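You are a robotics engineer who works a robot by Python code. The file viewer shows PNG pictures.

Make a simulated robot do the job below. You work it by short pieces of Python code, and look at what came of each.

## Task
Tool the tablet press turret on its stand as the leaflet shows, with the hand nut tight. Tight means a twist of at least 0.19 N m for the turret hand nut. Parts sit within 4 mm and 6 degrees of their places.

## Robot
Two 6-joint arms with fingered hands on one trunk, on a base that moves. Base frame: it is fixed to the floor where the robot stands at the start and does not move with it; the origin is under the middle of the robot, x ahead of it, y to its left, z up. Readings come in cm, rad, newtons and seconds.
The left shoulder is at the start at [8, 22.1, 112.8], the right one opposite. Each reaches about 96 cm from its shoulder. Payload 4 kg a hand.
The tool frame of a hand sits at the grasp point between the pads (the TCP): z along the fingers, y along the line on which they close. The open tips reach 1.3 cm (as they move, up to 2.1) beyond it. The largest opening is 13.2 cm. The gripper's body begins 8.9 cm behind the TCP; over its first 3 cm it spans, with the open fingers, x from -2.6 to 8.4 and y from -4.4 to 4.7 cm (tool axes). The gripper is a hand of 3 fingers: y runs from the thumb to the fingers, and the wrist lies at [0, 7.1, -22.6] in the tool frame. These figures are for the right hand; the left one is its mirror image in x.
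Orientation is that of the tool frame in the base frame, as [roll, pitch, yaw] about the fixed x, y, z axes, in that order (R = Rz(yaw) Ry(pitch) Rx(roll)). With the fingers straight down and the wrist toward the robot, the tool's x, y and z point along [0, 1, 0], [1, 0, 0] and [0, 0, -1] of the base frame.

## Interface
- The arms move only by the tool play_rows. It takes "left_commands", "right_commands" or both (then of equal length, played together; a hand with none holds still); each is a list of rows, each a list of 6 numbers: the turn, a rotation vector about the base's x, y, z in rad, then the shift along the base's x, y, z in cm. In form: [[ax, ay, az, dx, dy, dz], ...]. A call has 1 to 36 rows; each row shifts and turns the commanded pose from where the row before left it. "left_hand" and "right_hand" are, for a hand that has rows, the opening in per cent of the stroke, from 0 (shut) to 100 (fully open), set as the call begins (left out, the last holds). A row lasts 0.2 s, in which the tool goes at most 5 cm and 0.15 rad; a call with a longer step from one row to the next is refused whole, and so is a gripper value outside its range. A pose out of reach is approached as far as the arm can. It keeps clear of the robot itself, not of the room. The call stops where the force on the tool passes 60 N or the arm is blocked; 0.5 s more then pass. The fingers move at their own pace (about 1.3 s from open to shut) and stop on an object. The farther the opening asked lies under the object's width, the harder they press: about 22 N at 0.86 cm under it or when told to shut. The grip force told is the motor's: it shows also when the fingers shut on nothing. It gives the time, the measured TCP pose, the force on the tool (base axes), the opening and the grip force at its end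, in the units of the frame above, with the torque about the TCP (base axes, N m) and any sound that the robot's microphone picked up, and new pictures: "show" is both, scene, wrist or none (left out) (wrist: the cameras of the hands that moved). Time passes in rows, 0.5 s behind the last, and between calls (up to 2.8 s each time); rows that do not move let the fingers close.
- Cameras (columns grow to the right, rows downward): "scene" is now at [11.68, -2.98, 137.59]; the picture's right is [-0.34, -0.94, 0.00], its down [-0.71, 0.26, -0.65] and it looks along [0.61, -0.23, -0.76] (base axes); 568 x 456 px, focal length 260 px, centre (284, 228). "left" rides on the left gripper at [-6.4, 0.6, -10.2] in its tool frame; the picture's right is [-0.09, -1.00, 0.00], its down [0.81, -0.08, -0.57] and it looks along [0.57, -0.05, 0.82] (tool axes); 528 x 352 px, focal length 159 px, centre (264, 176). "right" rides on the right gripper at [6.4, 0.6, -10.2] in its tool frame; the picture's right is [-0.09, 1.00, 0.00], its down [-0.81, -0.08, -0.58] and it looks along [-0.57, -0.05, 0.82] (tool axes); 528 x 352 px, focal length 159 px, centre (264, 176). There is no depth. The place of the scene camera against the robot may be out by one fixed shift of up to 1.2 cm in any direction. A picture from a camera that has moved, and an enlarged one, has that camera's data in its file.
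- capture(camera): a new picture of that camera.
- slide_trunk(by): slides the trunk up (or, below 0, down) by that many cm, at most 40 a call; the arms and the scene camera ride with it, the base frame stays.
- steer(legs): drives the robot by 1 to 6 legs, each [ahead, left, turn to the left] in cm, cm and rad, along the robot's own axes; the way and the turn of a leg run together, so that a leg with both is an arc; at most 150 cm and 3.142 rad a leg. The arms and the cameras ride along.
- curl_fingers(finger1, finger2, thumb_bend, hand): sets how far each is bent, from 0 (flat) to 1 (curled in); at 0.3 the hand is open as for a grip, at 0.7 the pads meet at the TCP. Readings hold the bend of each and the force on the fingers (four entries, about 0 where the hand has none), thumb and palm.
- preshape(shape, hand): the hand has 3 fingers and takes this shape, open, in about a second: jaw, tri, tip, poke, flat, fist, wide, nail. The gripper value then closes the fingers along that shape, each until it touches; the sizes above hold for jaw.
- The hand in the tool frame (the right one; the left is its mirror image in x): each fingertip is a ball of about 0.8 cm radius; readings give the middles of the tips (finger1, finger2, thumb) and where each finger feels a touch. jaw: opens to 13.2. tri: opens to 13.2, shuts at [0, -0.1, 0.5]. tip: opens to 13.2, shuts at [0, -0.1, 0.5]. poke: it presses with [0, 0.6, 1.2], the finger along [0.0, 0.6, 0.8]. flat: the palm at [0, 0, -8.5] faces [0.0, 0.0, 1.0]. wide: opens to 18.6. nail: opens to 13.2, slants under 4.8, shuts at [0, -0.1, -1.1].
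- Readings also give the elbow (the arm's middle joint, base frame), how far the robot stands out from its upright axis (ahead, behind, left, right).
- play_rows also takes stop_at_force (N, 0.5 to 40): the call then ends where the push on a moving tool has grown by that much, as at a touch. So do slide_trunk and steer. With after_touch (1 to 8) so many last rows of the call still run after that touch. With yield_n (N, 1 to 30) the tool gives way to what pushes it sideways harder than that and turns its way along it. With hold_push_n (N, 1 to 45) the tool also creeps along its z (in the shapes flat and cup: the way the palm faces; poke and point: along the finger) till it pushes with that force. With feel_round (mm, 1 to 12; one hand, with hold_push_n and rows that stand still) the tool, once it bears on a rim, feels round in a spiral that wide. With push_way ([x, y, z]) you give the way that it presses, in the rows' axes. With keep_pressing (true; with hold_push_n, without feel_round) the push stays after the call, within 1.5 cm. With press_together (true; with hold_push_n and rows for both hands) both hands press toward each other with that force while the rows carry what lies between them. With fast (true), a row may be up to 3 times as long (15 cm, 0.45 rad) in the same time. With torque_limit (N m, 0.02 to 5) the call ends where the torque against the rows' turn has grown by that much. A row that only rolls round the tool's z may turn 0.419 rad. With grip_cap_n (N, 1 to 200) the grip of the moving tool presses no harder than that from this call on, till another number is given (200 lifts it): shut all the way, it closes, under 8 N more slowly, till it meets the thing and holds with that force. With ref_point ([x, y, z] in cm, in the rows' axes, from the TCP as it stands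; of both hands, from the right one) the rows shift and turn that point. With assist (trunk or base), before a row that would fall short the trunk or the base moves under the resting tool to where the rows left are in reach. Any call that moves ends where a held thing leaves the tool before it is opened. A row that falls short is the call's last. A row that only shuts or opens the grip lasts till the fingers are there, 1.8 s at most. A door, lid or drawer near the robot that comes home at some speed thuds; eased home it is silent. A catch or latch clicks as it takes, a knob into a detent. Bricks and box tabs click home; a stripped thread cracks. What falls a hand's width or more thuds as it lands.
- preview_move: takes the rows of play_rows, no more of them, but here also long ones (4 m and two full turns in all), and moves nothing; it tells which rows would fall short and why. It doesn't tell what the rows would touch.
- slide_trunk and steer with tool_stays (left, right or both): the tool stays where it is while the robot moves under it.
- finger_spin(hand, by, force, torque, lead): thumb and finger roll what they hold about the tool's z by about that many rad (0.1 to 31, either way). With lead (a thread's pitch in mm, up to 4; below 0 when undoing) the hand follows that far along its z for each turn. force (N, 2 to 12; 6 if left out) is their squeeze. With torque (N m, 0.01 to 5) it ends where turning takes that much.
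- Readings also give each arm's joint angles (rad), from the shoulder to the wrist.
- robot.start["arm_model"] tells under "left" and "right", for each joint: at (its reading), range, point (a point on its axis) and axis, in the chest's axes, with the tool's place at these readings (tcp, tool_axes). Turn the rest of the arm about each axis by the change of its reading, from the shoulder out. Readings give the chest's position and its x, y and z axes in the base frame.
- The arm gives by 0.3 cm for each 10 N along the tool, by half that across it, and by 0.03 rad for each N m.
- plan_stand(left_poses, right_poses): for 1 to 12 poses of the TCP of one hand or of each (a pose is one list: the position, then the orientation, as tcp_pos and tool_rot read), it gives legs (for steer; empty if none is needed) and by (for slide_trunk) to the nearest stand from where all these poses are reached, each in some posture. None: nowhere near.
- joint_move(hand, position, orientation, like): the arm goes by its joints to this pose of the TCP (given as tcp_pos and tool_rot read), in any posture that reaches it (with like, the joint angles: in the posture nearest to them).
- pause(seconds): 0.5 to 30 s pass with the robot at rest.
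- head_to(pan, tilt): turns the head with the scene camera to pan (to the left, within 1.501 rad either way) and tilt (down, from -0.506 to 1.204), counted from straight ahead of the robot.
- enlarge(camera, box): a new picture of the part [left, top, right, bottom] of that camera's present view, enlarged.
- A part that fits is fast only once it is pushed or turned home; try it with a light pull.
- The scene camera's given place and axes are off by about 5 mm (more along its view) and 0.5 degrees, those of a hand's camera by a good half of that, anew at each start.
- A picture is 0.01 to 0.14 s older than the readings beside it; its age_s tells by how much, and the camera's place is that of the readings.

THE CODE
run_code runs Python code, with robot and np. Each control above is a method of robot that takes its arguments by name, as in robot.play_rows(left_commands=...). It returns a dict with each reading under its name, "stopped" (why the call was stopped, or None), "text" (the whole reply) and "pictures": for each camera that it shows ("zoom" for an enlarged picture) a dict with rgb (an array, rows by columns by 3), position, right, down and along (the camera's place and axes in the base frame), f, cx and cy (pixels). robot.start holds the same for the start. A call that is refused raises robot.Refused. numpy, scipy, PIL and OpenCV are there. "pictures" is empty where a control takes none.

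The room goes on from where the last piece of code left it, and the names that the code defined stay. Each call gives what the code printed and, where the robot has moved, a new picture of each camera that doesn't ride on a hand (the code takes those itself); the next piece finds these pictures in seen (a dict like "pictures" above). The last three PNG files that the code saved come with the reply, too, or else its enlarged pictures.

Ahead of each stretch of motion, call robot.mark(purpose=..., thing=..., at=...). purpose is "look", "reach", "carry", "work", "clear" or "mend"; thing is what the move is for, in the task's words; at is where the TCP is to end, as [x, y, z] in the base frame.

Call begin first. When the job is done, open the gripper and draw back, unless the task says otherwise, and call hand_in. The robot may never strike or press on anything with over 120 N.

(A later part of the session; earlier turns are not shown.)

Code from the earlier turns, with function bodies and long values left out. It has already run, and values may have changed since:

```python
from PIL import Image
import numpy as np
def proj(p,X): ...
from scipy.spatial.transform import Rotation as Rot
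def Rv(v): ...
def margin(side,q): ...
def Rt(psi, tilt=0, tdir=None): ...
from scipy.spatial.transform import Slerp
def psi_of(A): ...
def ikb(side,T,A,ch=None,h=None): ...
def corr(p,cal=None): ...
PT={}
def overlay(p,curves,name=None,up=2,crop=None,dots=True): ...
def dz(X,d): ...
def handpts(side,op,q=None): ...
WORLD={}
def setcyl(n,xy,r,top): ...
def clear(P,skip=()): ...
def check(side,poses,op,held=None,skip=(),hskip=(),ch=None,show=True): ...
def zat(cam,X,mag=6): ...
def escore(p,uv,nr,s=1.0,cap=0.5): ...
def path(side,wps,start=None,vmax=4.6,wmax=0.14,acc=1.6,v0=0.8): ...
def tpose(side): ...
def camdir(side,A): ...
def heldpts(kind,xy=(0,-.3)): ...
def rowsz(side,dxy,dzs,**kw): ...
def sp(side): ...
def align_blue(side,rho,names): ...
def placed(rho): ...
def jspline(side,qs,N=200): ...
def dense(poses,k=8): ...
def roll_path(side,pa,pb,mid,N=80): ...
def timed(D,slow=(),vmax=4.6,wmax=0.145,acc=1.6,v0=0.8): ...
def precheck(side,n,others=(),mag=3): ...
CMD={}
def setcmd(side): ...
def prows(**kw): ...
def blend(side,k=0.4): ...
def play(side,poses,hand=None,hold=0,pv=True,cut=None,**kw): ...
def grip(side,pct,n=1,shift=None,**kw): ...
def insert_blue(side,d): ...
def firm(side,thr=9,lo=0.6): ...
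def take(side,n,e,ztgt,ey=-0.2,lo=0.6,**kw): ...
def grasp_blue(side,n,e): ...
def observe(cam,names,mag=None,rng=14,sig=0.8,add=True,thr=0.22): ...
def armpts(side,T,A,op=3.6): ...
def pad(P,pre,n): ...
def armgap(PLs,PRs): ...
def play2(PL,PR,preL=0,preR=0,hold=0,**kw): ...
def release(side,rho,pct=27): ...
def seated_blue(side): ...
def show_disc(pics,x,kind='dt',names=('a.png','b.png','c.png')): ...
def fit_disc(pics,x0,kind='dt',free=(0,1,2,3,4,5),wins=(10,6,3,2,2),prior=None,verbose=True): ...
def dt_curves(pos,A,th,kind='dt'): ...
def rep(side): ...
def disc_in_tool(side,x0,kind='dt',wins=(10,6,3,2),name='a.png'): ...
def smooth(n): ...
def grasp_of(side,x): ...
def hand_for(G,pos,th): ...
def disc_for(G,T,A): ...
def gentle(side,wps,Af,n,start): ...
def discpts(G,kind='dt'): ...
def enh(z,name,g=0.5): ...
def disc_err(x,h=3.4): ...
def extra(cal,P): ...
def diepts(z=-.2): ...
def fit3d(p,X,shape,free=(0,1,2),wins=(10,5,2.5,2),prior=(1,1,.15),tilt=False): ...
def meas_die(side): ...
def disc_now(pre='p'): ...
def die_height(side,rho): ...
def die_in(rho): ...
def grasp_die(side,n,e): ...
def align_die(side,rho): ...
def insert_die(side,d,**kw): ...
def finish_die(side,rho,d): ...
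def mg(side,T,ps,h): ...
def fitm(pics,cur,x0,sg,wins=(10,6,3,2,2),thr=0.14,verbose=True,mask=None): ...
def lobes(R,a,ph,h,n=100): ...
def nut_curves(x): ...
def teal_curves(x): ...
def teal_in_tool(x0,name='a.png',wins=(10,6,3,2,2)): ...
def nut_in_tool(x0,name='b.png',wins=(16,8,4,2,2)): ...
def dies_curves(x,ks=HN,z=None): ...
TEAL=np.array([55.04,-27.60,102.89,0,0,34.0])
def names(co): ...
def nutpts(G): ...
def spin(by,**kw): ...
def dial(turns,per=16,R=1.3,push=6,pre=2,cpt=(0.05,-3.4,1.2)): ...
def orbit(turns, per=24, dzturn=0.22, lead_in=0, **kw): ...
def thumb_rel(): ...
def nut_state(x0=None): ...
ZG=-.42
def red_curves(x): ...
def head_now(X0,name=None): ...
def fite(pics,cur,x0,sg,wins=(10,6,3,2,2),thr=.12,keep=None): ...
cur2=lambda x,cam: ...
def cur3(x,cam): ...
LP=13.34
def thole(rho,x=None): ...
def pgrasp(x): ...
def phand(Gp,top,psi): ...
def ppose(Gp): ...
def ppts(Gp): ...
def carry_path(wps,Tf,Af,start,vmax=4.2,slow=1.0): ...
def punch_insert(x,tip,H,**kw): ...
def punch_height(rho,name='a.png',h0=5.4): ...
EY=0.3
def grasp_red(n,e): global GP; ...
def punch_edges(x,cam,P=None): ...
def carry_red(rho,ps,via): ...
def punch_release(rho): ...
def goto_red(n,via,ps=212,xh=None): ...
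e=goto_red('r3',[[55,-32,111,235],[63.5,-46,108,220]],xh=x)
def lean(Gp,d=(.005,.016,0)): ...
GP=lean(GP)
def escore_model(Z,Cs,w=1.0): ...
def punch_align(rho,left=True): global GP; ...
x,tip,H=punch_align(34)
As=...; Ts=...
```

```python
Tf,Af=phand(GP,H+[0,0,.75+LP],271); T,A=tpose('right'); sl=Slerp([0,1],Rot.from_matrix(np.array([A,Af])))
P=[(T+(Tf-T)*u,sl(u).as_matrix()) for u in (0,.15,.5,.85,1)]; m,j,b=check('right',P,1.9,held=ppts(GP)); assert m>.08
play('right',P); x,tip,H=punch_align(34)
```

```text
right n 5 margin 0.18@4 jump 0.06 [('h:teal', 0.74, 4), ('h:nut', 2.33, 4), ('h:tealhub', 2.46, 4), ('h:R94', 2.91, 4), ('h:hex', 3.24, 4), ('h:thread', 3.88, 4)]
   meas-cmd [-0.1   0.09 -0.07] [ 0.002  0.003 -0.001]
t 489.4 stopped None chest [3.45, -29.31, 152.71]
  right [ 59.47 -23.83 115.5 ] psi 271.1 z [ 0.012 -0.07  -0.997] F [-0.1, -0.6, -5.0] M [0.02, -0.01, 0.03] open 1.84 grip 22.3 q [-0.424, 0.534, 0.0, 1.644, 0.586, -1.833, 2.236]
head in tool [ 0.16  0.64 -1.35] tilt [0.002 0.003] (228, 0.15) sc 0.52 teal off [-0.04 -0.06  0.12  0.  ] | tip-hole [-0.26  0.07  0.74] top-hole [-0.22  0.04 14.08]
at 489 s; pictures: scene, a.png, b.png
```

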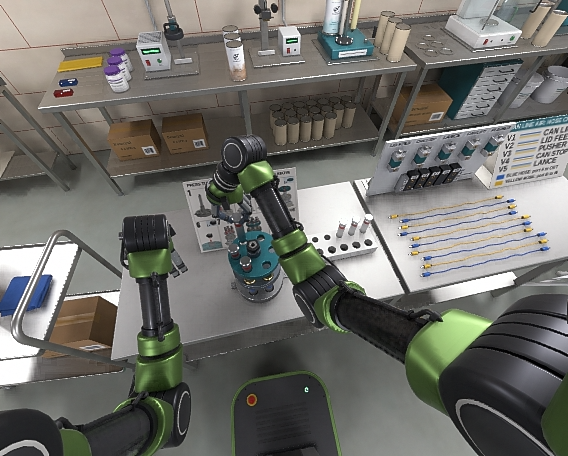

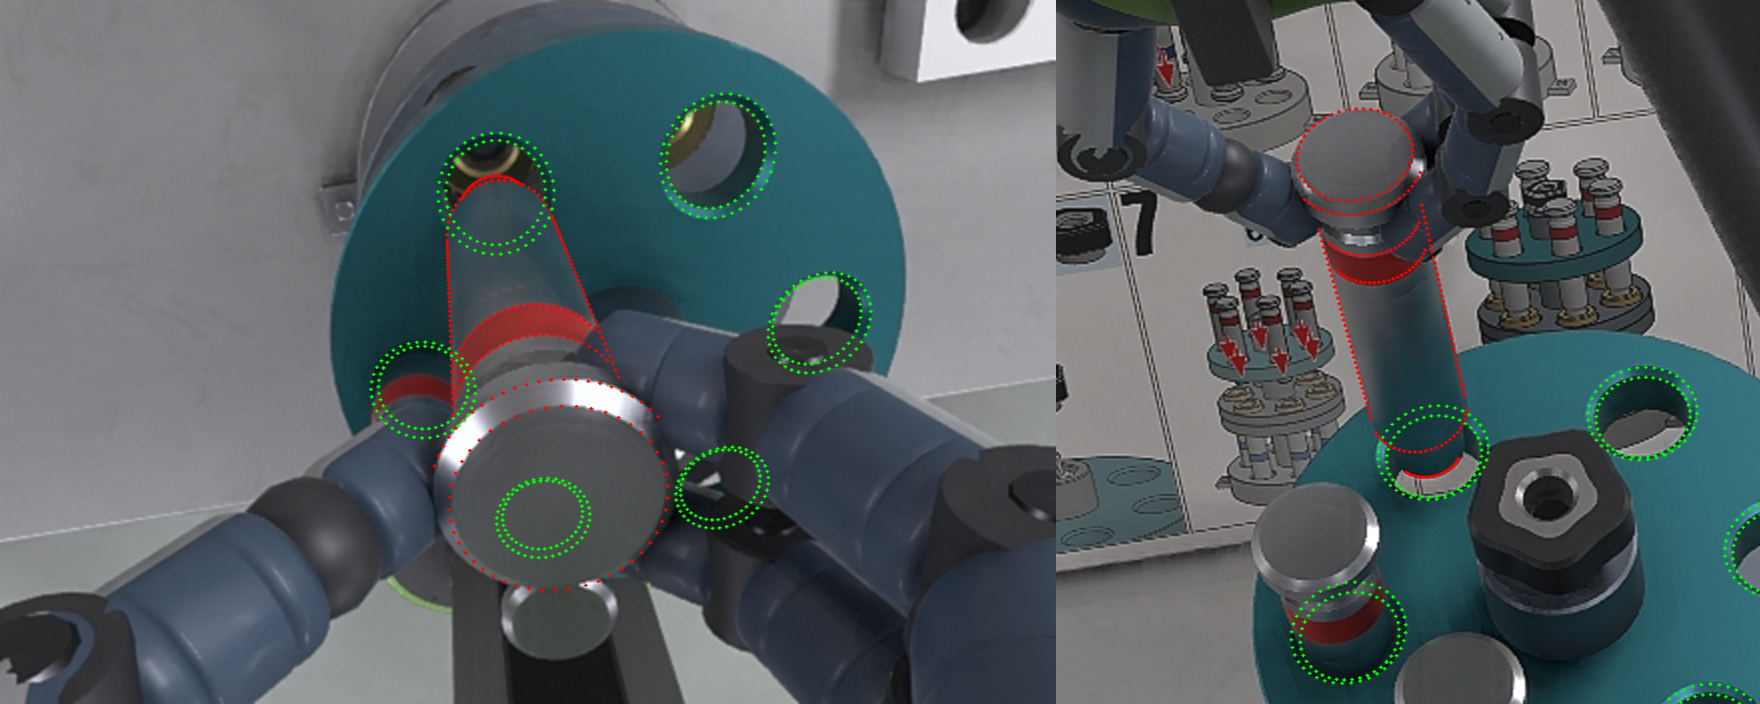

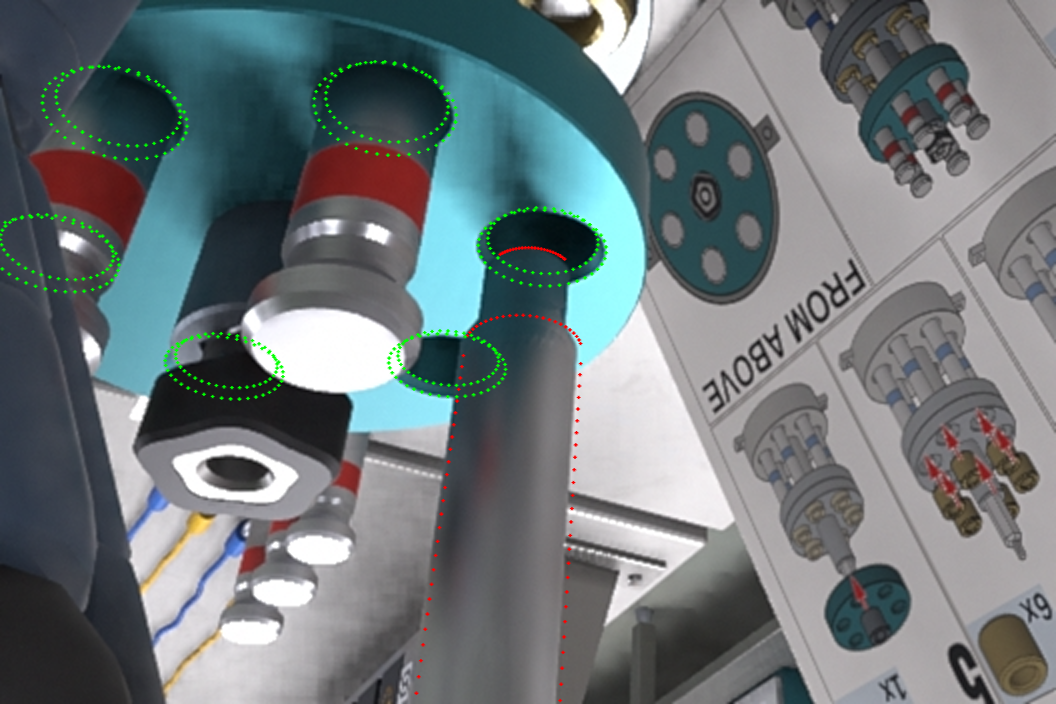

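```python
def punch_release(rho,xh):
    robot.mark(purpose="clear", thing="red punch", at=[*map(float,thole(rho)[:2]),110.5])
    T,A=tpose('right'); ey=(A.T@(xh[:3]-T))[1]-.15; deep=(A.T@(xh[:3]-T))[2]<-.8
    r=grip('right',31 if deep else 29,n=1,shift=A@np.array([0,ey,0]) if ey>.15 else None); x,h=punch_height(rho); setcyl('R%d'%rho,thole(rho),1.6,102.89+h); return x,h
r=punch_insert(x,tip,H); x,h=punch_height(34)
if h<5.75: x,h=punch_release(34,x); rep('right')
Zl=zat('left',dz(thole(34),-1),3.5); overlay(Zl,[],'b.png')
```

```text
t 495.1 stopped stopped in row 27 (right hand): the force on the tool changed by as much as was asked; the commanded pose now lies on the row's line, as far along as the tool got chest [3.42, -29.3, 152.71]
  right [ 59.86 -23.93 106.88] psi 271.0 z [ 0.012 -0.072 -0.997] F [-0.7, 0.5, -2.2] M [-0.03, 0.01, 0.01] open 1.92 grip 22.4 q [-0.421, 0.454, 0.0, 1.506, 0.565, -1.653, 2.112]
   F [-0.7, 0.5, -2.2] M [-0.03, 0.01, 0.01] grip 22.4 open 1.92 ff [12.1, 10.1, 0.0, 0.1, 19.1, 0.0] 
   tips [[1.18, 1.77, 0.41], [-1.21, 1.56, 0.4], [0.0, -1.22, 0.22]] touch [[0.93, 1.59, 0.42], [-0.84, 1.53, 0.52], [0.11, -0.71, 0.1]] bend [0.65, 0.66, 0.66]
  rows 27 went down 8.61 of 8.73 None
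top over plate 5.40 (score 0.44) head in tool [ 0.13  0.55 -1.4 ]
   meas-cmd [-0.05  0.07 -0.03] [ 0.002 -0.001 -0.   ]
t 496.3 stopped None chest [3.39, -29.26, 152.65]
  right [ 59.66 -24.4  106.86] psi 271.0 z [ 0.014 -0.07  -0.997] F [0.1, 0.0, 0.7] M [-0.01, 0.03, 0.03] open 4.12 grip 0.1 q [-0.414, 0.449, 0.0, 1.515, 0.569, -1.658, 2.108]
  tips [[1.25, 2.79, 0.51], [-1.2, 2.74, 0.53], [0.01, -3.05, 0.33]] ff [0.0, 0.0, 0.1, 0.0, 0.1, 0.1]
top over plate 5.50 (score 0.58) head in tool [ 0.18  0.16 -1.39]
   F [0.1, 0.0, 0.7] M [-0.01, 0.03, 0.03] grip 0.1 open 4.12 ff [0.0, 0.0, 0.1, 0.0, 0.1, 0.1] 
   tips [[1.25, 2.79, 0.51], [-1.2, 2.74, 0.53], [0.01, -3.05, 0.33]] touch None bend [0.58, 0.58, 0.57]
at 496 s; pictures: scene, a.png, b.png
```

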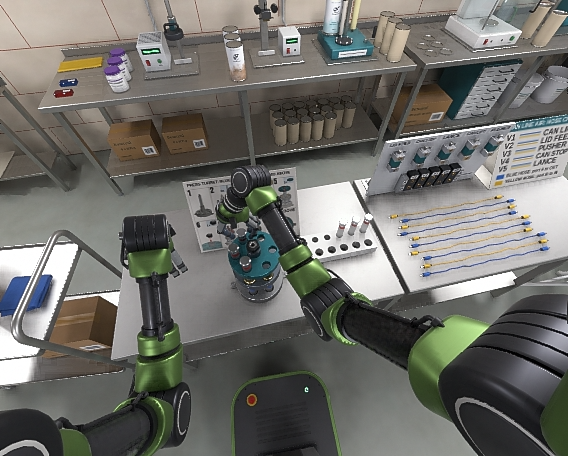

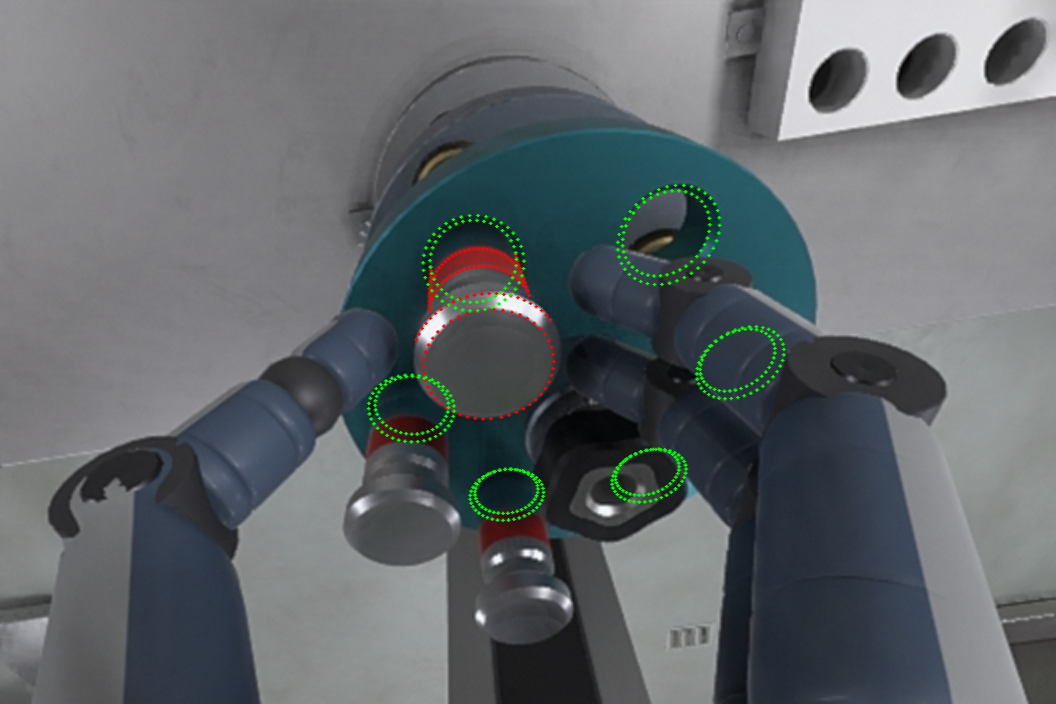

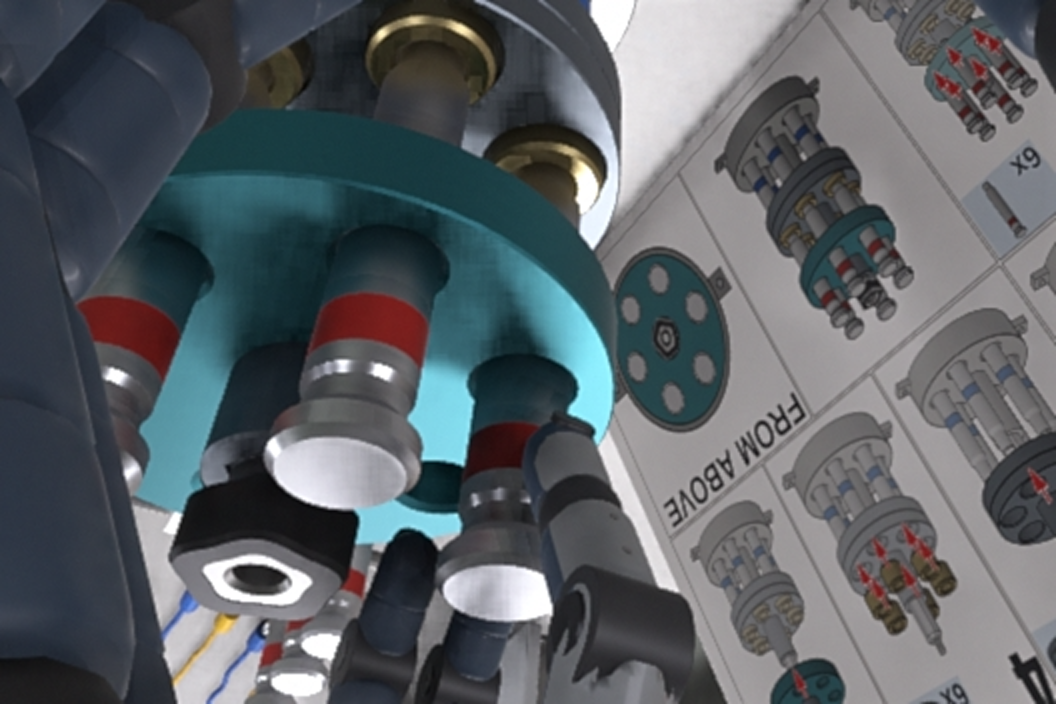

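```python
ZG=-.38
def grasp_red(n,e):
    global GP
    T,A=tpose('right'); Z=zat('right',PT[n]+[0,0,-4],3); X=T+A@e
    xp_=fite([Z],punch_edges,np.r_[X,0,0],[.3,.3,.3,.005,.005],wins=(6,3,2,2),keep=lambda C:C[:,2]>85.3); e2=A.T@(xp_[:3]-T); e=(e+e2)/2; print('second measure',e2.round(2))
    sh=A@np.array([e[0]*.7 if abs(e[0])>.18 else 0,(e[1]-EY)*.7 if abs(e[1]-EY)>.18 else 0,(e[2]-ZG)*.6 if abs(e[2]-ZG)>.15 else 0])
    r=grip('right',0,n=7,shift=sh) if np.abs(sh).max()>0 else grip('right',0,n=4)
    firm('right',thr=9,lo=1.5); WORLD.pop(n,None)
    T,A=tpose('right'); X=T+A@np.array([.03,.33,0]); X[2]=PT[n][2]; Z=zat('right',X+[0,0,-4],3)
    x=fite([Z],punch_edges,np.r_[X,0,0],[.3,.3,.2,.03,.03],wins=(8,4,2,2),keep=lambda C:C[:,2]>85.3); GP=pgrasp(x); print('head in tool',GP[0].round(2),'axis',GP[1].round(3),fite.q)
    overlay(Z,[np.concatenate(punch_edges(x,corr(Z)['position']))],'b.png'); return x
e=goto_red('r4',[[62,-33,110.8,250],[66,-49,107.5,224]],xh=x)
x=grasp_red('r4',e)
```

```text
right n 14 margin 0.30@0 jump 0.09 [('R34', 0.96, 1), ('nut', 1.76, 0), ('r4', 2.14, 13), ('r5', 2.44, 13), ('R94', 3.12, 0), ('thread', 3.59, 0)]
   meas-cmd [ 0.05 -0.22  0.06] [-0.     0.002 -0.003]
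t 500.5 stopped None chest [3.34, -29.41, 152.68]
  right [ 68.85 -62.33  97.16] psi 211.8 z [-0.002  0.001 -1.   ] F [0.3, -0.1, -0.4] M [-0.02, -0.01, 0.01] open 4.19 grip 0.0 q [0.284, 0.428, 0.0, 1.25, 0.532, -1.213, 2.238]
tcp [ 68.73 -62.43  97.36] r4 in tool [-0.2   0.3   3.19] [[1.25, 2.79, 0.51], [-1.17, 2.8, 0.5], [0.01, -3.05, 0.33]]
[-0.08  0.12 -3.57]
right n 5 margin 0.77@0 jump 0.03 [('r5', 0.98, 4), ('r6', 5.53, 4), ('rack', 8.1, 4), ('table', 12.14, 4), ('leaf', 12.91, 4), ('teal', 24.69, 4)]
   meas-cmd [-0.01  0.2  -0.02] [-0.    -0.005 -0.001]
t 501.8 stopped None chest [3.34, -29.4, 152.68]
  right [ 68.68 -61.94  93.7 ] psi 211.9 z [ 0.004  0.    -1.   ] F [0.3, 0.3, -0.4] M [0.0, 0.01, 0.0] open 5.02 grip 0.0 q [0.279, 0.422, 0.0, 1.152, 0.557, -1.119, 2.18]
tcp [ 68.61 -61.99  93.73] r4 in tool [ 0.19  0.34 -0.43] [[1.16, 3.28, 0.5], [-1.19, 3.25, 0.5], [0.05, -3.38, 0.42]]
second measure [ 0.23  0.34 -0.53]
   meas-cmd [ 0.08  0.07 -0.19] [-0.    -0.001 -0.002]
t 504.1 stopped None chest [3.39, -29.43, 152.67]
  right [ 68.73 -62.17  93.56] psi 211.9 z [ 0.001  0.001 -1.   ] F [-0.6, 0.0, -0.9] M [-0.01, 0.03, 0.0] open 2.6 grip 21.6 q [0.283, 0.428, 0.0, 1.143, 0.557, -1.117, 2.176]
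  tips [[1.2, 2.11, 0.56], [-1.18, 1.99, 0.54], [0.07, -1.79, 0.32]] ff [10.8, 10.1, 0.0, 0.0, 20.3, 0.1]
head in tool [ 0.03  0.37 -0.62] axis [ 0.002 -0.001 -1.   ] (165, 0.15)
at 504 s; pictures: scene, a.png, b.png
```

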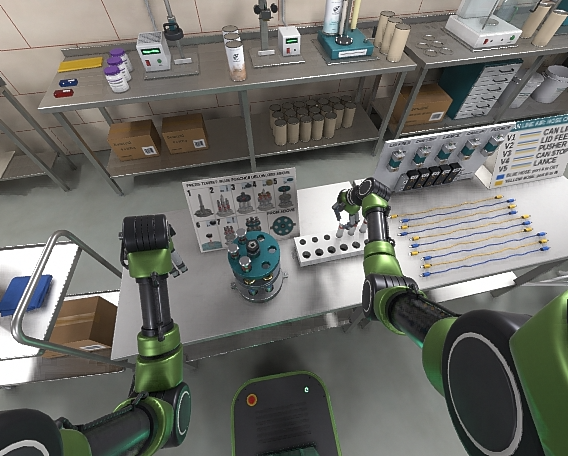

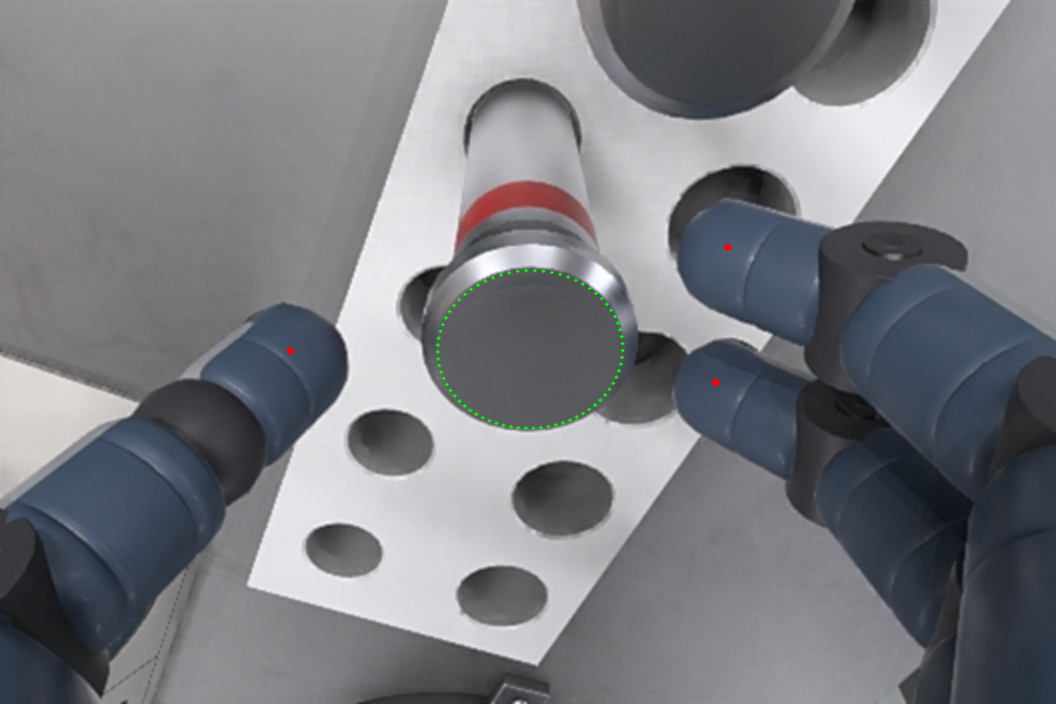

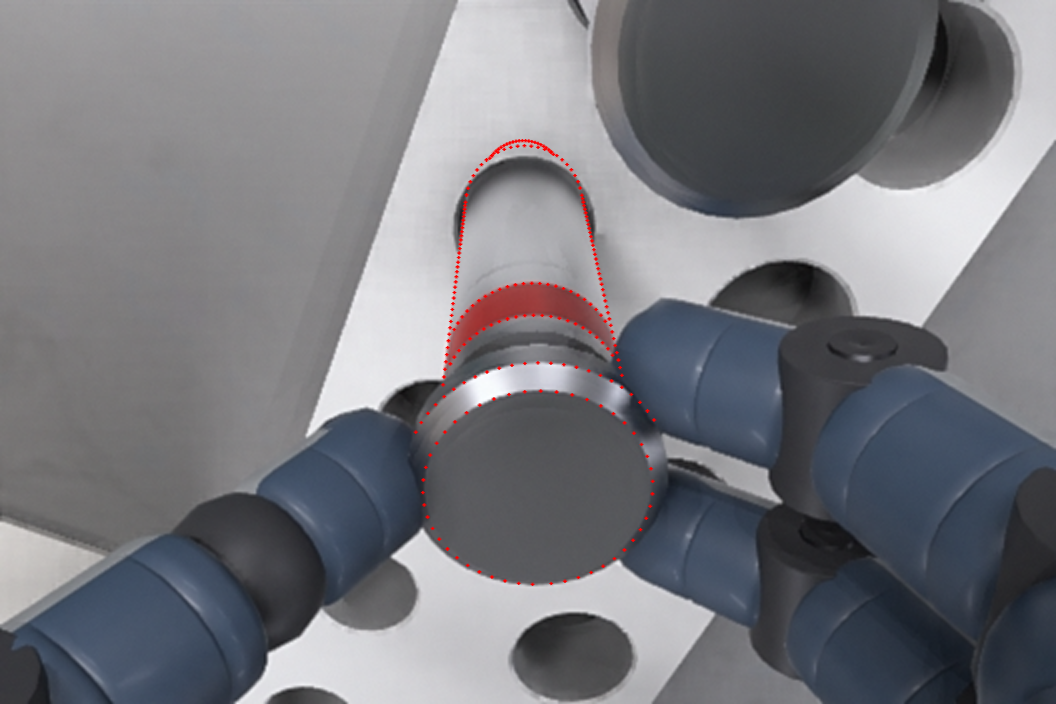

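```python
GNK=(np.array([.14,.64,-1.33]),np.array([.009,.07,-.9975])); GHD=(np.array([.08,.33,-.45]),np.array([.008,.02,-.9998]))
def seat_clear(rho,ps,Gp,op,sy,extra=()):
    Ts,As=phand(Gp,thole(rho)*[1,1,0]+[0,0,108.3],ps); Hp=handpts('right',op); P=np.c_[Hp[:,:3]@As.T+Ts+As@[0,sy,0],Hp[:,3]]
    W0=dict(WORLD)
    for k in extra: setcyl('R%d'%k,thole(k),1.6,108.3)
    c=clear(P); WORLD.clear(); WORLD.update(W0); k=min(c,key=c.get); Th,Ah=phand(Gp,thole(rho)+[0,0,.9+LP],ps)
    return '%s %.2f m%.2f'%(k,c[k],margin('right',ikb('right',Th,Ah)))
for rho,ex in ((214,()),(334,(214,)),(274,(214,334))):
    for ps in (232,238,244,250,256,262): print(rho,ps,seat_clear(rho,ps,GHD,3.8,0,ex),'|',seat_clear(rho,ps,GNK,3.9,.45,ex))
```

```text
214 232 nut -0.28 m0.20 | nut -0.53 m0.20
214 238 nut -0.03 m0.23 | nut -0.25 m0.21
214 244 nut 0.28 m0.20 | nut 0.11 m0.19
214 250 R154 0.24 m0.17 | R154 -0.16 m0.16
214 256 R154 -0.03 m0.13 | R154 -0.45 m0.12
214 262 R154 -0.23 m0.09 | R154 -0.57 m0.08
334 232 R34 1.31 m0.28 | R34 1.13 m0.28
334 238 R34 0.93 m0.32 | R34 0.68 m0.31
334 244 R34 0.57 m0.29 | R34 0.24 m0.28
334 250 R34 0.24 m0.25 | R34 -0.16 m0.25
334 256 R34 -0.03 m0.21 | R34 -0.45 m0.21
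334 262 R34 -0.23 m0.17 | R34 -0.57 m0.17
274 232 R334 0.12 m0.27 | R334 -0.22 m0.25
274 238 R334 0.41 m0.24 | R334 0.12 m0.23
274 244 nut 0.17 m0.21 | nut -0.11 m0.20
274 250 nut -0.12 m0.17 | nut -0.43 m0.16
274 256 nut -0.34 m0.13 | nut -0.63 m0.13
274 262 nut -0.48 m0.09 | nut -0.85 m0.09
at 504 s; pictures: none, as the robot has not moved
```

```python
GP=lean(GP,(.005,.025,0))
x,tip,H=carry_red(214,246,[[66,-58,108.5,219],[59.5,-48,115.6,232],[53,-38.5,117.2,243],[50.8,-33.8,116.9,245.5]])
print(GP)
```

```text
right n 13 margin 0.12@8 jump 0.12 [('h:teal', 0.88, 12), ('h:nut', 2.36, 12), ('h:tealhub', 2.57, 12), ('h:r5', 2.67, 0), ('h:R154', 2.93, 12), ('h:hex', 3.31, 12)]
(np.float64(11.300996490430435), 18) [0.4 0.5 1.3 1.5 1.6 2.5 3.6 4.1 4.2 4.2 4.2 4.2 4.2 4.2 4.  3.1 2.1 0.9]
   meas-cmd [ 0.25 -0.02 -0.09] [ 0.002  0.003 -0.001]
t 508.9 stopped None chest [3.42, -29.39, 152.75]
  right [ 50.77 -30.53 116.51] psi 246.0 z [-0.005 -0.024 -1.   ] F [0.1, -0.3, -5.0] M [-0.02, -0.02, -0.03] open 2.52 grip 21.8 q [-0.379, 0.25, 0.0, 2.126, 0.463, -1.82, 2.62]
   F [0.1, -0.3, -5.0] M [-0.02, -0.02, -0.03] grip 21.8 open 2.52 ff [11.3, 10.4, 0.0, 0.0, 20.0, 0.0] 
   tips [[1.2, 2.11, 0.56], [-1.18, 1.99, 0.54], [0.07, -1.79, 0.32]] touch [[0.87, 1.64, 0.44], [-0.77, 1.65, 0.4], [0.15, -1.31, 0.35]] bend [0.62, 0.63, 0.63]
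head in tool [ 0.07  0.35 -0.62] tilt [-0.007  0.009] (240, 0.17) sc 0.53 teal off [-0.1  -0.06 -0.19 -0.65] | tip-hole [ 0.32 -0.1   1.01] top-hole [ 0.44 -0.01 14.35]
(array([ 0.07254829,  0.34654892, -0.61756662]), array([ 0.00919621,  0.01331304, -0.99986909]))
at 509 s; pictures: scene, a.png, b.png
```

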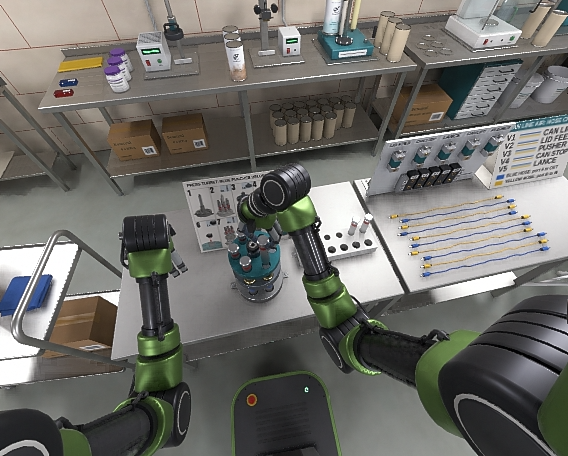

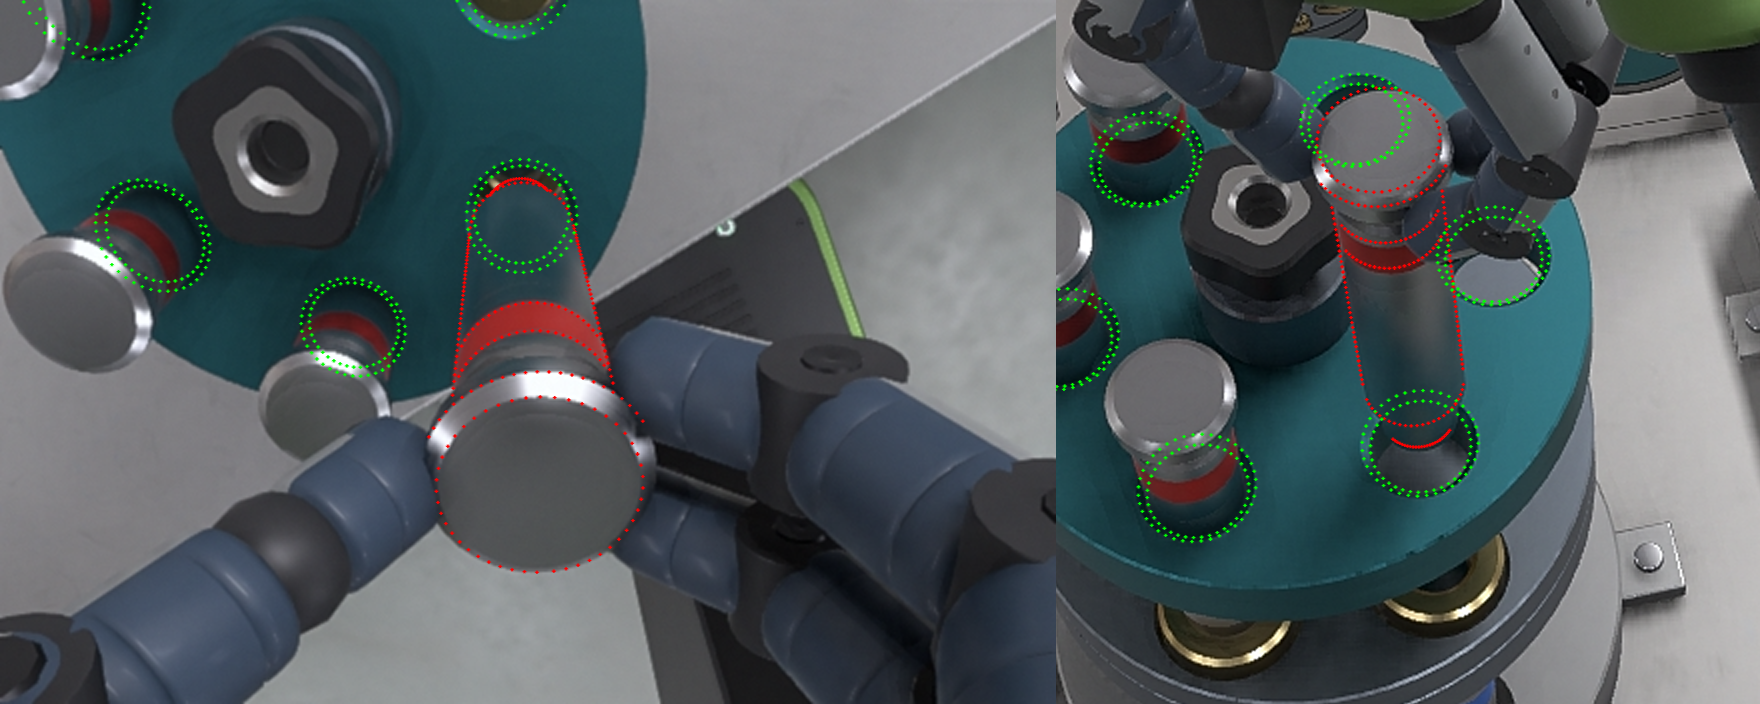

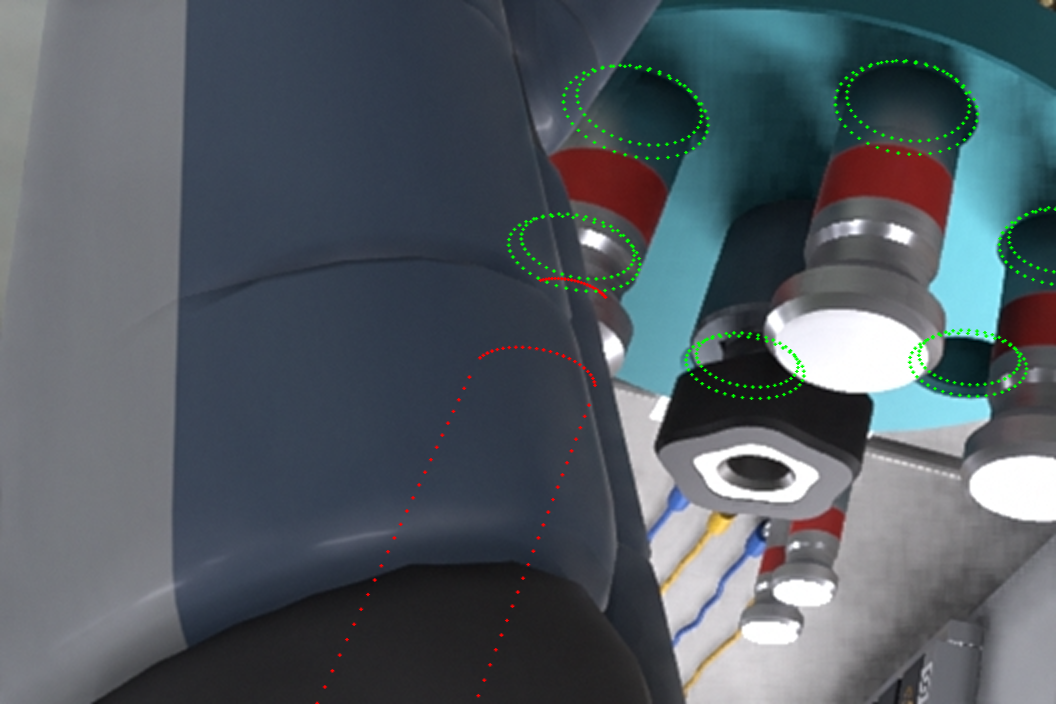

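```python
def punch_release(rho,xh,pct=28,y0=.1):
    robot.mark(purpose="clear", thing="red punch", at=[*map(float,thole(rho)[:2]),110.5])
    T,A=tpose('right'); ey=(A.T@(xh[:3]-T))[1]-y0; deep=(A.T@(xh[:3]-T))[2]<-.9
    r=grip('right',pct+2*deep,n=1,shift=A@np.array([0,ey*.7,0]) if ey>.15 else None); x,h=punch_height(rho); setcyl('R%d'%rho,thole(rho),1.6,102.89+h); return x,h
r=punch_insert(x,tip,H); x,h=punch_height(214)
if h<5.75: x,h=punch_release(214,x); rep('right')
Zs=zat('scene',dz(thole(214),0),6); overlay(Zs,[],'b.png',up=2,crop=(dz(thole(214),0),400))
```

```text
t 514.5 stopped stopped in row 26 (right hand): the force on the tool changed by as much as was asked; the commanded pose now lies on the row's line, as far along as the tool got chest [3.39, -29.39, 152.75]
  right [ 50.23 -30.48 107.77] psi 245.9 z [ 0.005 -0.015 -1.   ] F [0.8, -0.2, -1.8] M [0.0, 0.0, 0.02] open 2.52 grip 21.7 q [-0.382, 0.103, 0.0, 2.019, 0.447, -1.58, 2.505]
   F [0.8, -0.2, -1.8] M [0.0, 0.0, 0.02] grip 21.7 open 2.52 ff [11.3, 10.3, 0.0, 0.1, 19.7, 0.0] 
   tips [[1.2, 2.11, 0.56], [-1.18, 1.99, 0.54], [0.07, -1.79, 0.32]] touch [[0.89, 1.64, 0.47], [-0.83, 1.58, 0.4], [0.1, -1.21, 0.24]] bend [0.62, 0.63, 0.63]
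  rows 27 went down 8.69 of 9.00 None
top over plate 5.45 (score 0.49) head in tool [ 0.08  0.26 -0.64]
   meas-cmd [-0.04  0.05 -0.09] [-0.    -0.001 -0.   ]
t 515.5 stopped None chest [3.22, -29.25, 152.7]
  right [ 50.26 -30.6  107.81] psi 245.9 z [ 0.006 -0.013 -1.   ] F [0.3, 0.1, -0.2] M [-0.04, -0.02, -0.02] open 3.62 grip 0.0 q [-0.382, 0.101, 0.0, 2.023, 0.447, -1.58, 2.505]
  tips [[1.22, 2.7, 0.52], [-1.25, 2.65, 0.55], [-0.01, -2.6, 0.43]] ff [0.0, 0.0, 0.0, 0.1, 0.0, 0.1]
top over plate 5.30 (score 0.56) head in tool [ 0.14  0.18 -0.45]
   F [0.3, 0.1, -0.2] M [-0.04, -0.02, -0.02] grip 0.0 open 3.62 ff [0.0, 0.0, 0.0, 0.1, 0.0, 0.1] 
   tips [[1.22, 2.7, 0.52], [-1.25, 2.65, 0.55], [-0.01, -2.6, 0.43]] touch None bend [0.59, 0.59, 0.59]
at 516 s; pictures: scene, a.png, b.png
```

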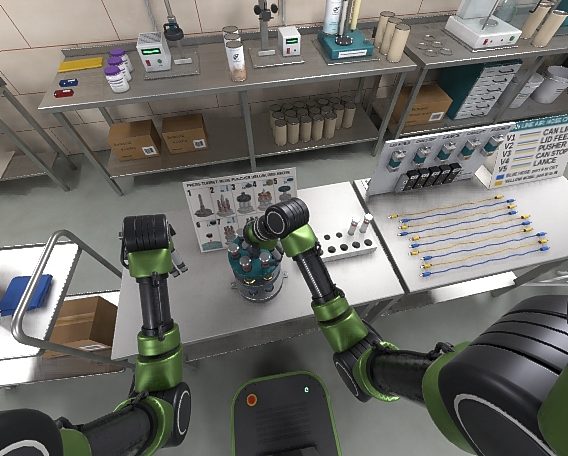

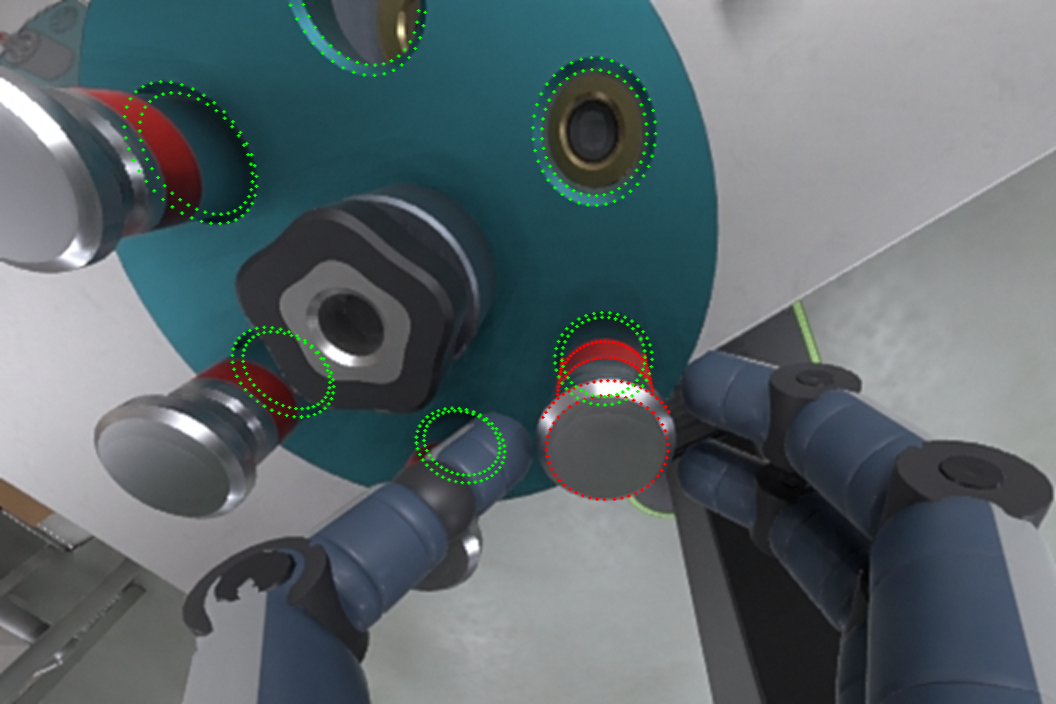

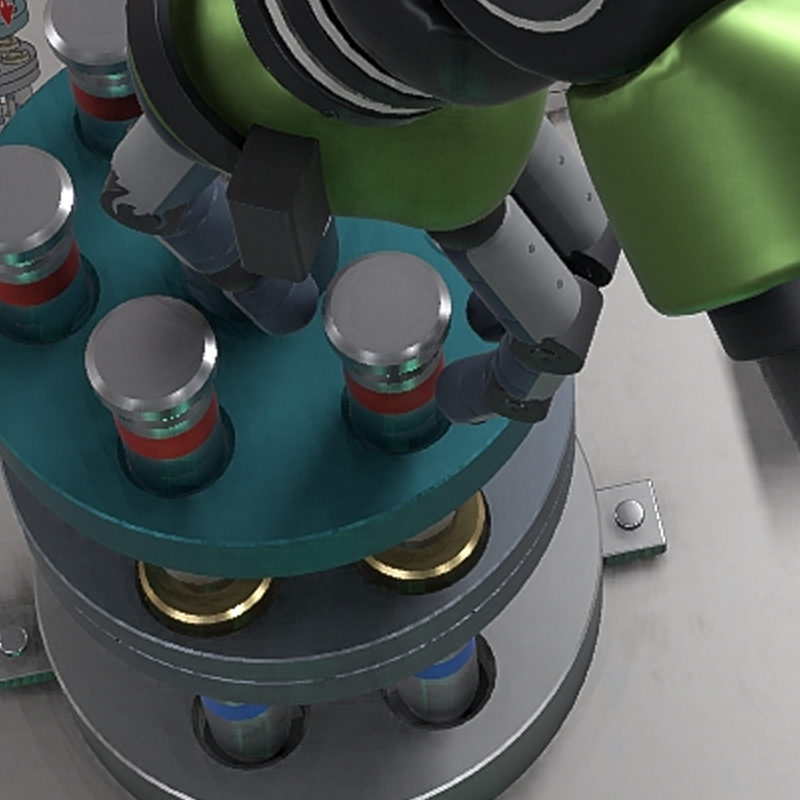

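```python
ZG=-.34
e=goto_red('r5',[[54.5,-39,110.8,238],[63.5,-55,107,222]],xh=x)
x=grasp_red('r5',e)
```

```text
right n 13 margin 0.33@2 jump 0.14 [('R214', 1.25, 0), ('nut', 1.77, 0), ('r5', 2.14, 12), ('r6', 2.43, 12), ('R154', 3.08, 0), ('thread', 3.58, 0)]
   meas-cmd [-0.02  0.13 -0.08] [ 0.001  0.001 -0.002]
t 519.7 stopped None chest [3.43, -29.47, 152.67]
  right [ 69.07 -67.28  97.12] psi 212.0 z [-0.001  0.002 -1.   ] F [-0.3, 0.1, 0.1] M [0.02, -0.04, 0.01] open 3.68 grip 0.2 q [0.37, 0.483, 0.0, 1.159, 0.574, -1.23, 2.14]
tcp [ 69.   -67.28  97.22] r5 in tool [0.09 0.32 3.06] [[1.22, 2.7, 0.52], [-1.25, 2.65, 0.55], [-0.03, -2.76, 0.48]]
[ 0.02 -0.06 -3.4 ]
right n 5 margin 0.78@0 jump 0.03 [('r6', 0.89, 4), ('rack', 8.22, 4), ('table', 12.26, 4), ('leaf', 17.8, 4), ('R214', 27.84, 4), ('teal', 28.1, 4)]
   meas-cmd [0.07 0.01 0.02] [ 0.     0.002 -0.001]
t 521.0 stopped None chest [3.43, -29.47, 152.67]
  right [ 69.19 -67.32  93.96] psi 212.0 z [-0.002  0.001 -1.   ] F [-0.8, 0.1, 0.3] M [-0.01, 0.0, -0.04] open 4.97 grip 0.0 q [0.37, 0.499, 0.0, 1.038, 0.597, -1.143, 2.079]
tcp [ 69.1  -67.41  93.89] r5 in tool [ 0.02  0.4  -0.27] [[1.24, 3.32, 0.51], [-1.28, 3.38, 0.5], [0.0, -3.37, 0.52]]
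second measure [ 0.04  0.39 -0.32]
   meas-cmd [-0.    0.08 -0.13] [0.    0.002 0.001]
t 523.2 stopped None chest [3.45, -29.5, 152.67]
  right [ 69.1  -67.27  93.77] psi 212.0 z [-0.004 -0.    -1.   ] F [-1.3, 0.4, -1.0] M [-0.05, 0.07, 0.0] open 2.5 grip 21.7 q [0.368, 0.499, 0.0, 1.037, 0.595, -1.141, 2.077]
  tips [[1.2, 1.99, 0.56], [-1.16, 2.0, 0.54], [-0.03, -1.89, 0.24]] ff [12.2, 9.5, 0.0, 0.0, 20.4, 0.0]
head in tool [ 0.03  0.33 -0.4 ] axis [-0.002 -0.002 -1.   ] (164, 0.15)
at 523 s; pictures: scene, a.png, b.png
```

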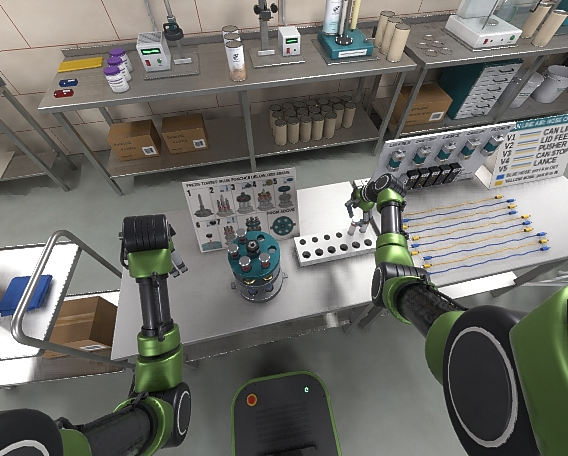

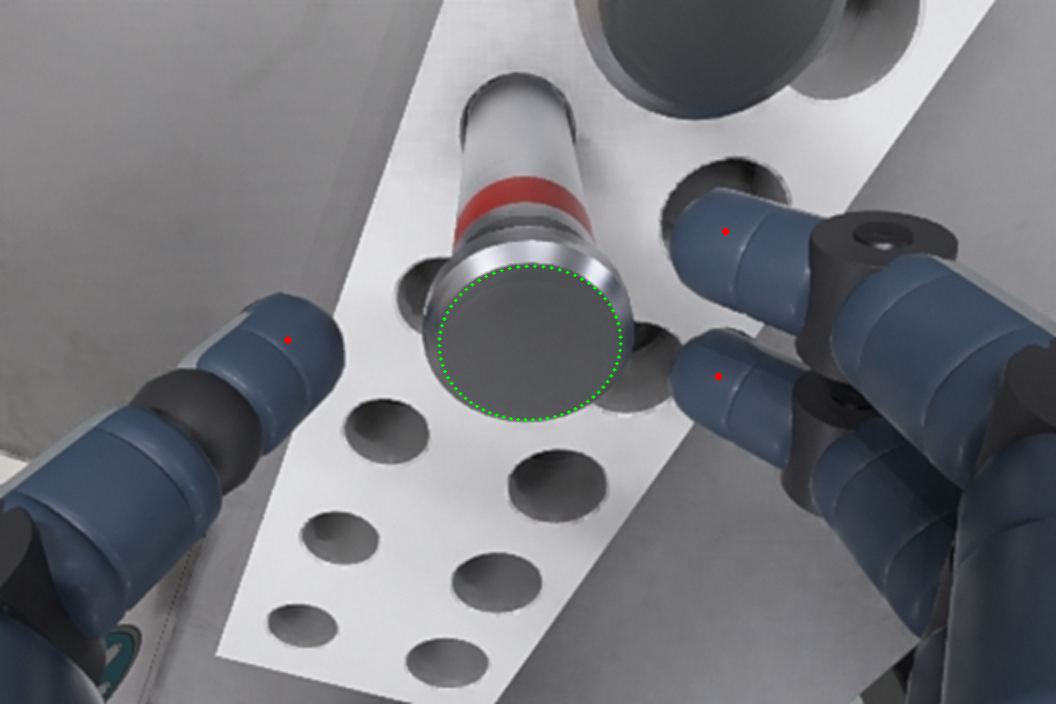

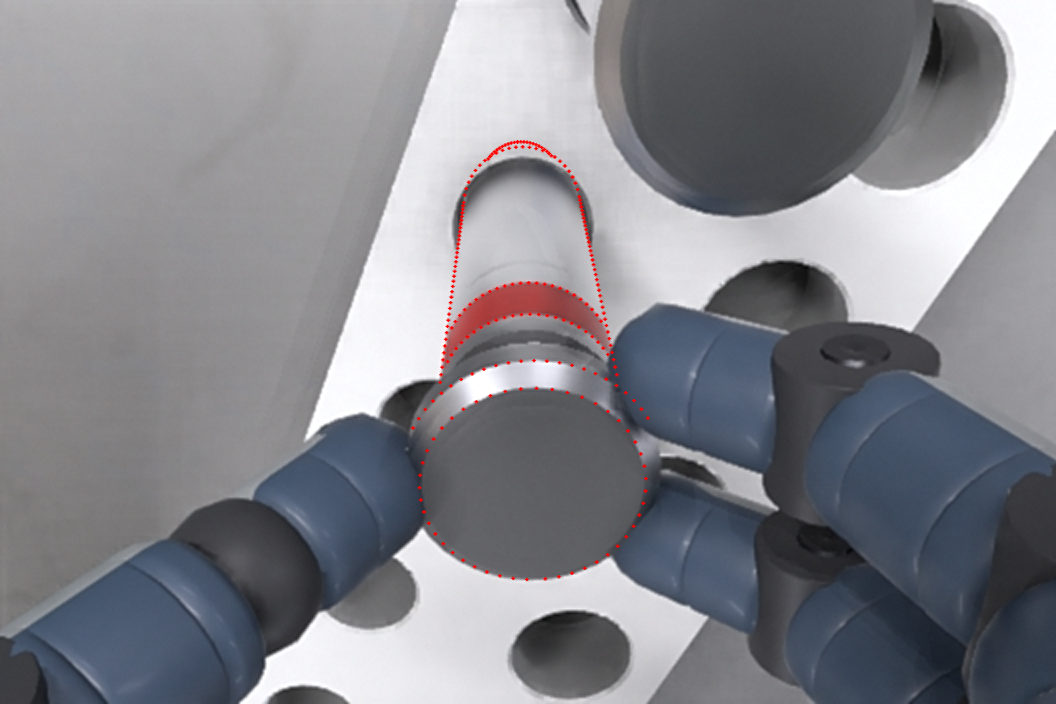

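```python
GP=lean(GP,(.012,.016,0)); GP=(GP[0]+Rt(235).T@np.array([.15,0,0]),GP[1])
x,tip,H=carry_red(334,235,[[67.8,-62.5,108.5,217],[64.8,-51,115.3,226],[61.8,-39,117.1,233],[60.6,-33.5,116.9,235]])
print(GP)
if np.hypot(*(tip-H)[:2])<.5 and .5<tip[2]-H[2]<1.5 and punch_align.q[1]<.25 and punch_align.q[0]>200 and np.hypot(*x[3:5])<.03:
    r=punch_insert(x,tip,H); x,h=punch_height(334,name='c.png')
    if h<5.75: x,h=punch_release(334,x); rep('right')
```

```text
right n 14 margin 0.26@8 jump 0.11 [('h:teal', 0.88, 13), ('h:nut', 2.4, 13), ('h:r6', 2.48, 0), ('h:tealhub', 2.57, 13), ('h:R34', 2.93, 13), ('h:hex', 3.35, 13)]
(np.float64(15.77467774130584), 19) [0.3 0.5 1.2 1.4 1.5 2.2 3.2 4.  4.  4.  4.  4.  4.  4.  4.  3.8 2.9 1.9 0.8]
   meas-cmd [ 0.06  0.17 -0.08] [ 0.002 -0.005  0.005]
t 528.2 stopped None chest [3.49, -29.31, 152.71]
  right [ 60.35 -29.7  116.59] psi 235.2 z [ 0.004 -0.016 -1.   ] F [0.2, -0.1, -5.2] M [0.01, 0.0, -0.02] open 2.4 grip 21.6 q [-0.34, 0.428, 0.0, 1.848, 0.37, -1.67, 2.672]
   F [0.2, -0.1, -5.2] M [0.01, 0.0, -0.02] grip 21.6 open 2.4 ff [11.5, 9.2, 0.0, 0.0, 19.6, 0.0] 
   tips [[1.2, 1.99, 0.56], [-1.19, 1.87, 0.53], [-0.03, -1.89, 0.24]] touch [[0.89, 1.56, 0.55], [-0.73, 1.47, 0.47], [0.15, -1.33, 0.27]] bend [0.63, 0.63, 0.63]
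head in tool [ 0.11  0.3  -0.46] tilt [0.005 0.   ] (240, 0.17) sc 0.53 teal off [-0.01 -0.01 -0.06 -0.68] | tip-hole [0.04 0.28 0.93] top-hole [ 0.04  0.22 14.27]
(array([ 0.11312712,  0.29711749, -0.45919931]), array([ 0.01542545,  0.01321124, -0.99979374]))
t 533.7 stopped stopped in row 26 (right hand): the force on the tool changed by as much as was asked; the commanded pose now lies on the row's line, as far along as the tool got chest [3.45, -29.32, 152.71]
  right [ 60.39 -30.04 107.81] psi 235.1 z [ 0.001 -0.025 -1.   ] F [-0.1, -0.4, -1.4] M [-0.01, -0.03, 0.0] open 2.41 grip 21.7 q [-0.339, 0.323, 0.0, 1.728, 0.365, -1.468, 2.588]
   F [-0.1, -0.4, -1.4] M [-0.01, -0.03, 0.0] grip 21.7 open 2.41 ff [11.8, 9.8, 0.1, 0.1, 20.0, 0.0] 
   tips [[1.2, 1.99, 0.56], [-1.19, 1.87, 0.53], [-0.03, -1.89, 0.24]] touch [[0.87, 1.61, 0.46], [-0.75, 1.53, 0.54], [0.12, -1.34, 0.28]] bend [0.62, 0.63, 0.63]
  rows 27 went down 8.67 of 8.92 None
top over plate 5.30 (score 0.48) head in tool [-0.02  0.19 -0.21]
   meas-cmd [ 0.01 -0.05  0.03] [-0. -0. -0.]
t 534.9 stopped None chest [3.29, -29.27, 152.68]
  right [ 60.4  -30.09 107.84] psi 235.1 z [ 0.001 -0.025 -1.   ] F [0.5, 0.2, 0.0] M [0.02, 0.0, -0.02] open 3.61 grip 0.0 q [-0.337, 0.325, 0.0, 1.726, 0.365, -1.468, 2.587]
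  tips [[1.22, 2.71, 0.72], [-1.24, 2.69, 0.5], [-0.01, -2.75, 0.44]] ff [0.1, 0.0, 0.0, 0.1, 0.0, 0.0]
top over plate 5.40 (score 0.54) head in tool [-0.1   0.12 -0.09]
   F [-0.08, 0.39, -0.76] M [0.02, 0.0, -0.02] grip 0.0 open 3.61 ff [0.1, 0.0, 0.0, 0.1, 0.0, 0.0] 
   tips [[1.22, 2.71, 0.72], [-1.24, 2.69, 0.5], [-0.01, -2.75, 0.44]] touch None bend [0.58, 0.59, 0.59]
at 535 s; pictures: scene, b.png, c.png, a.png
```

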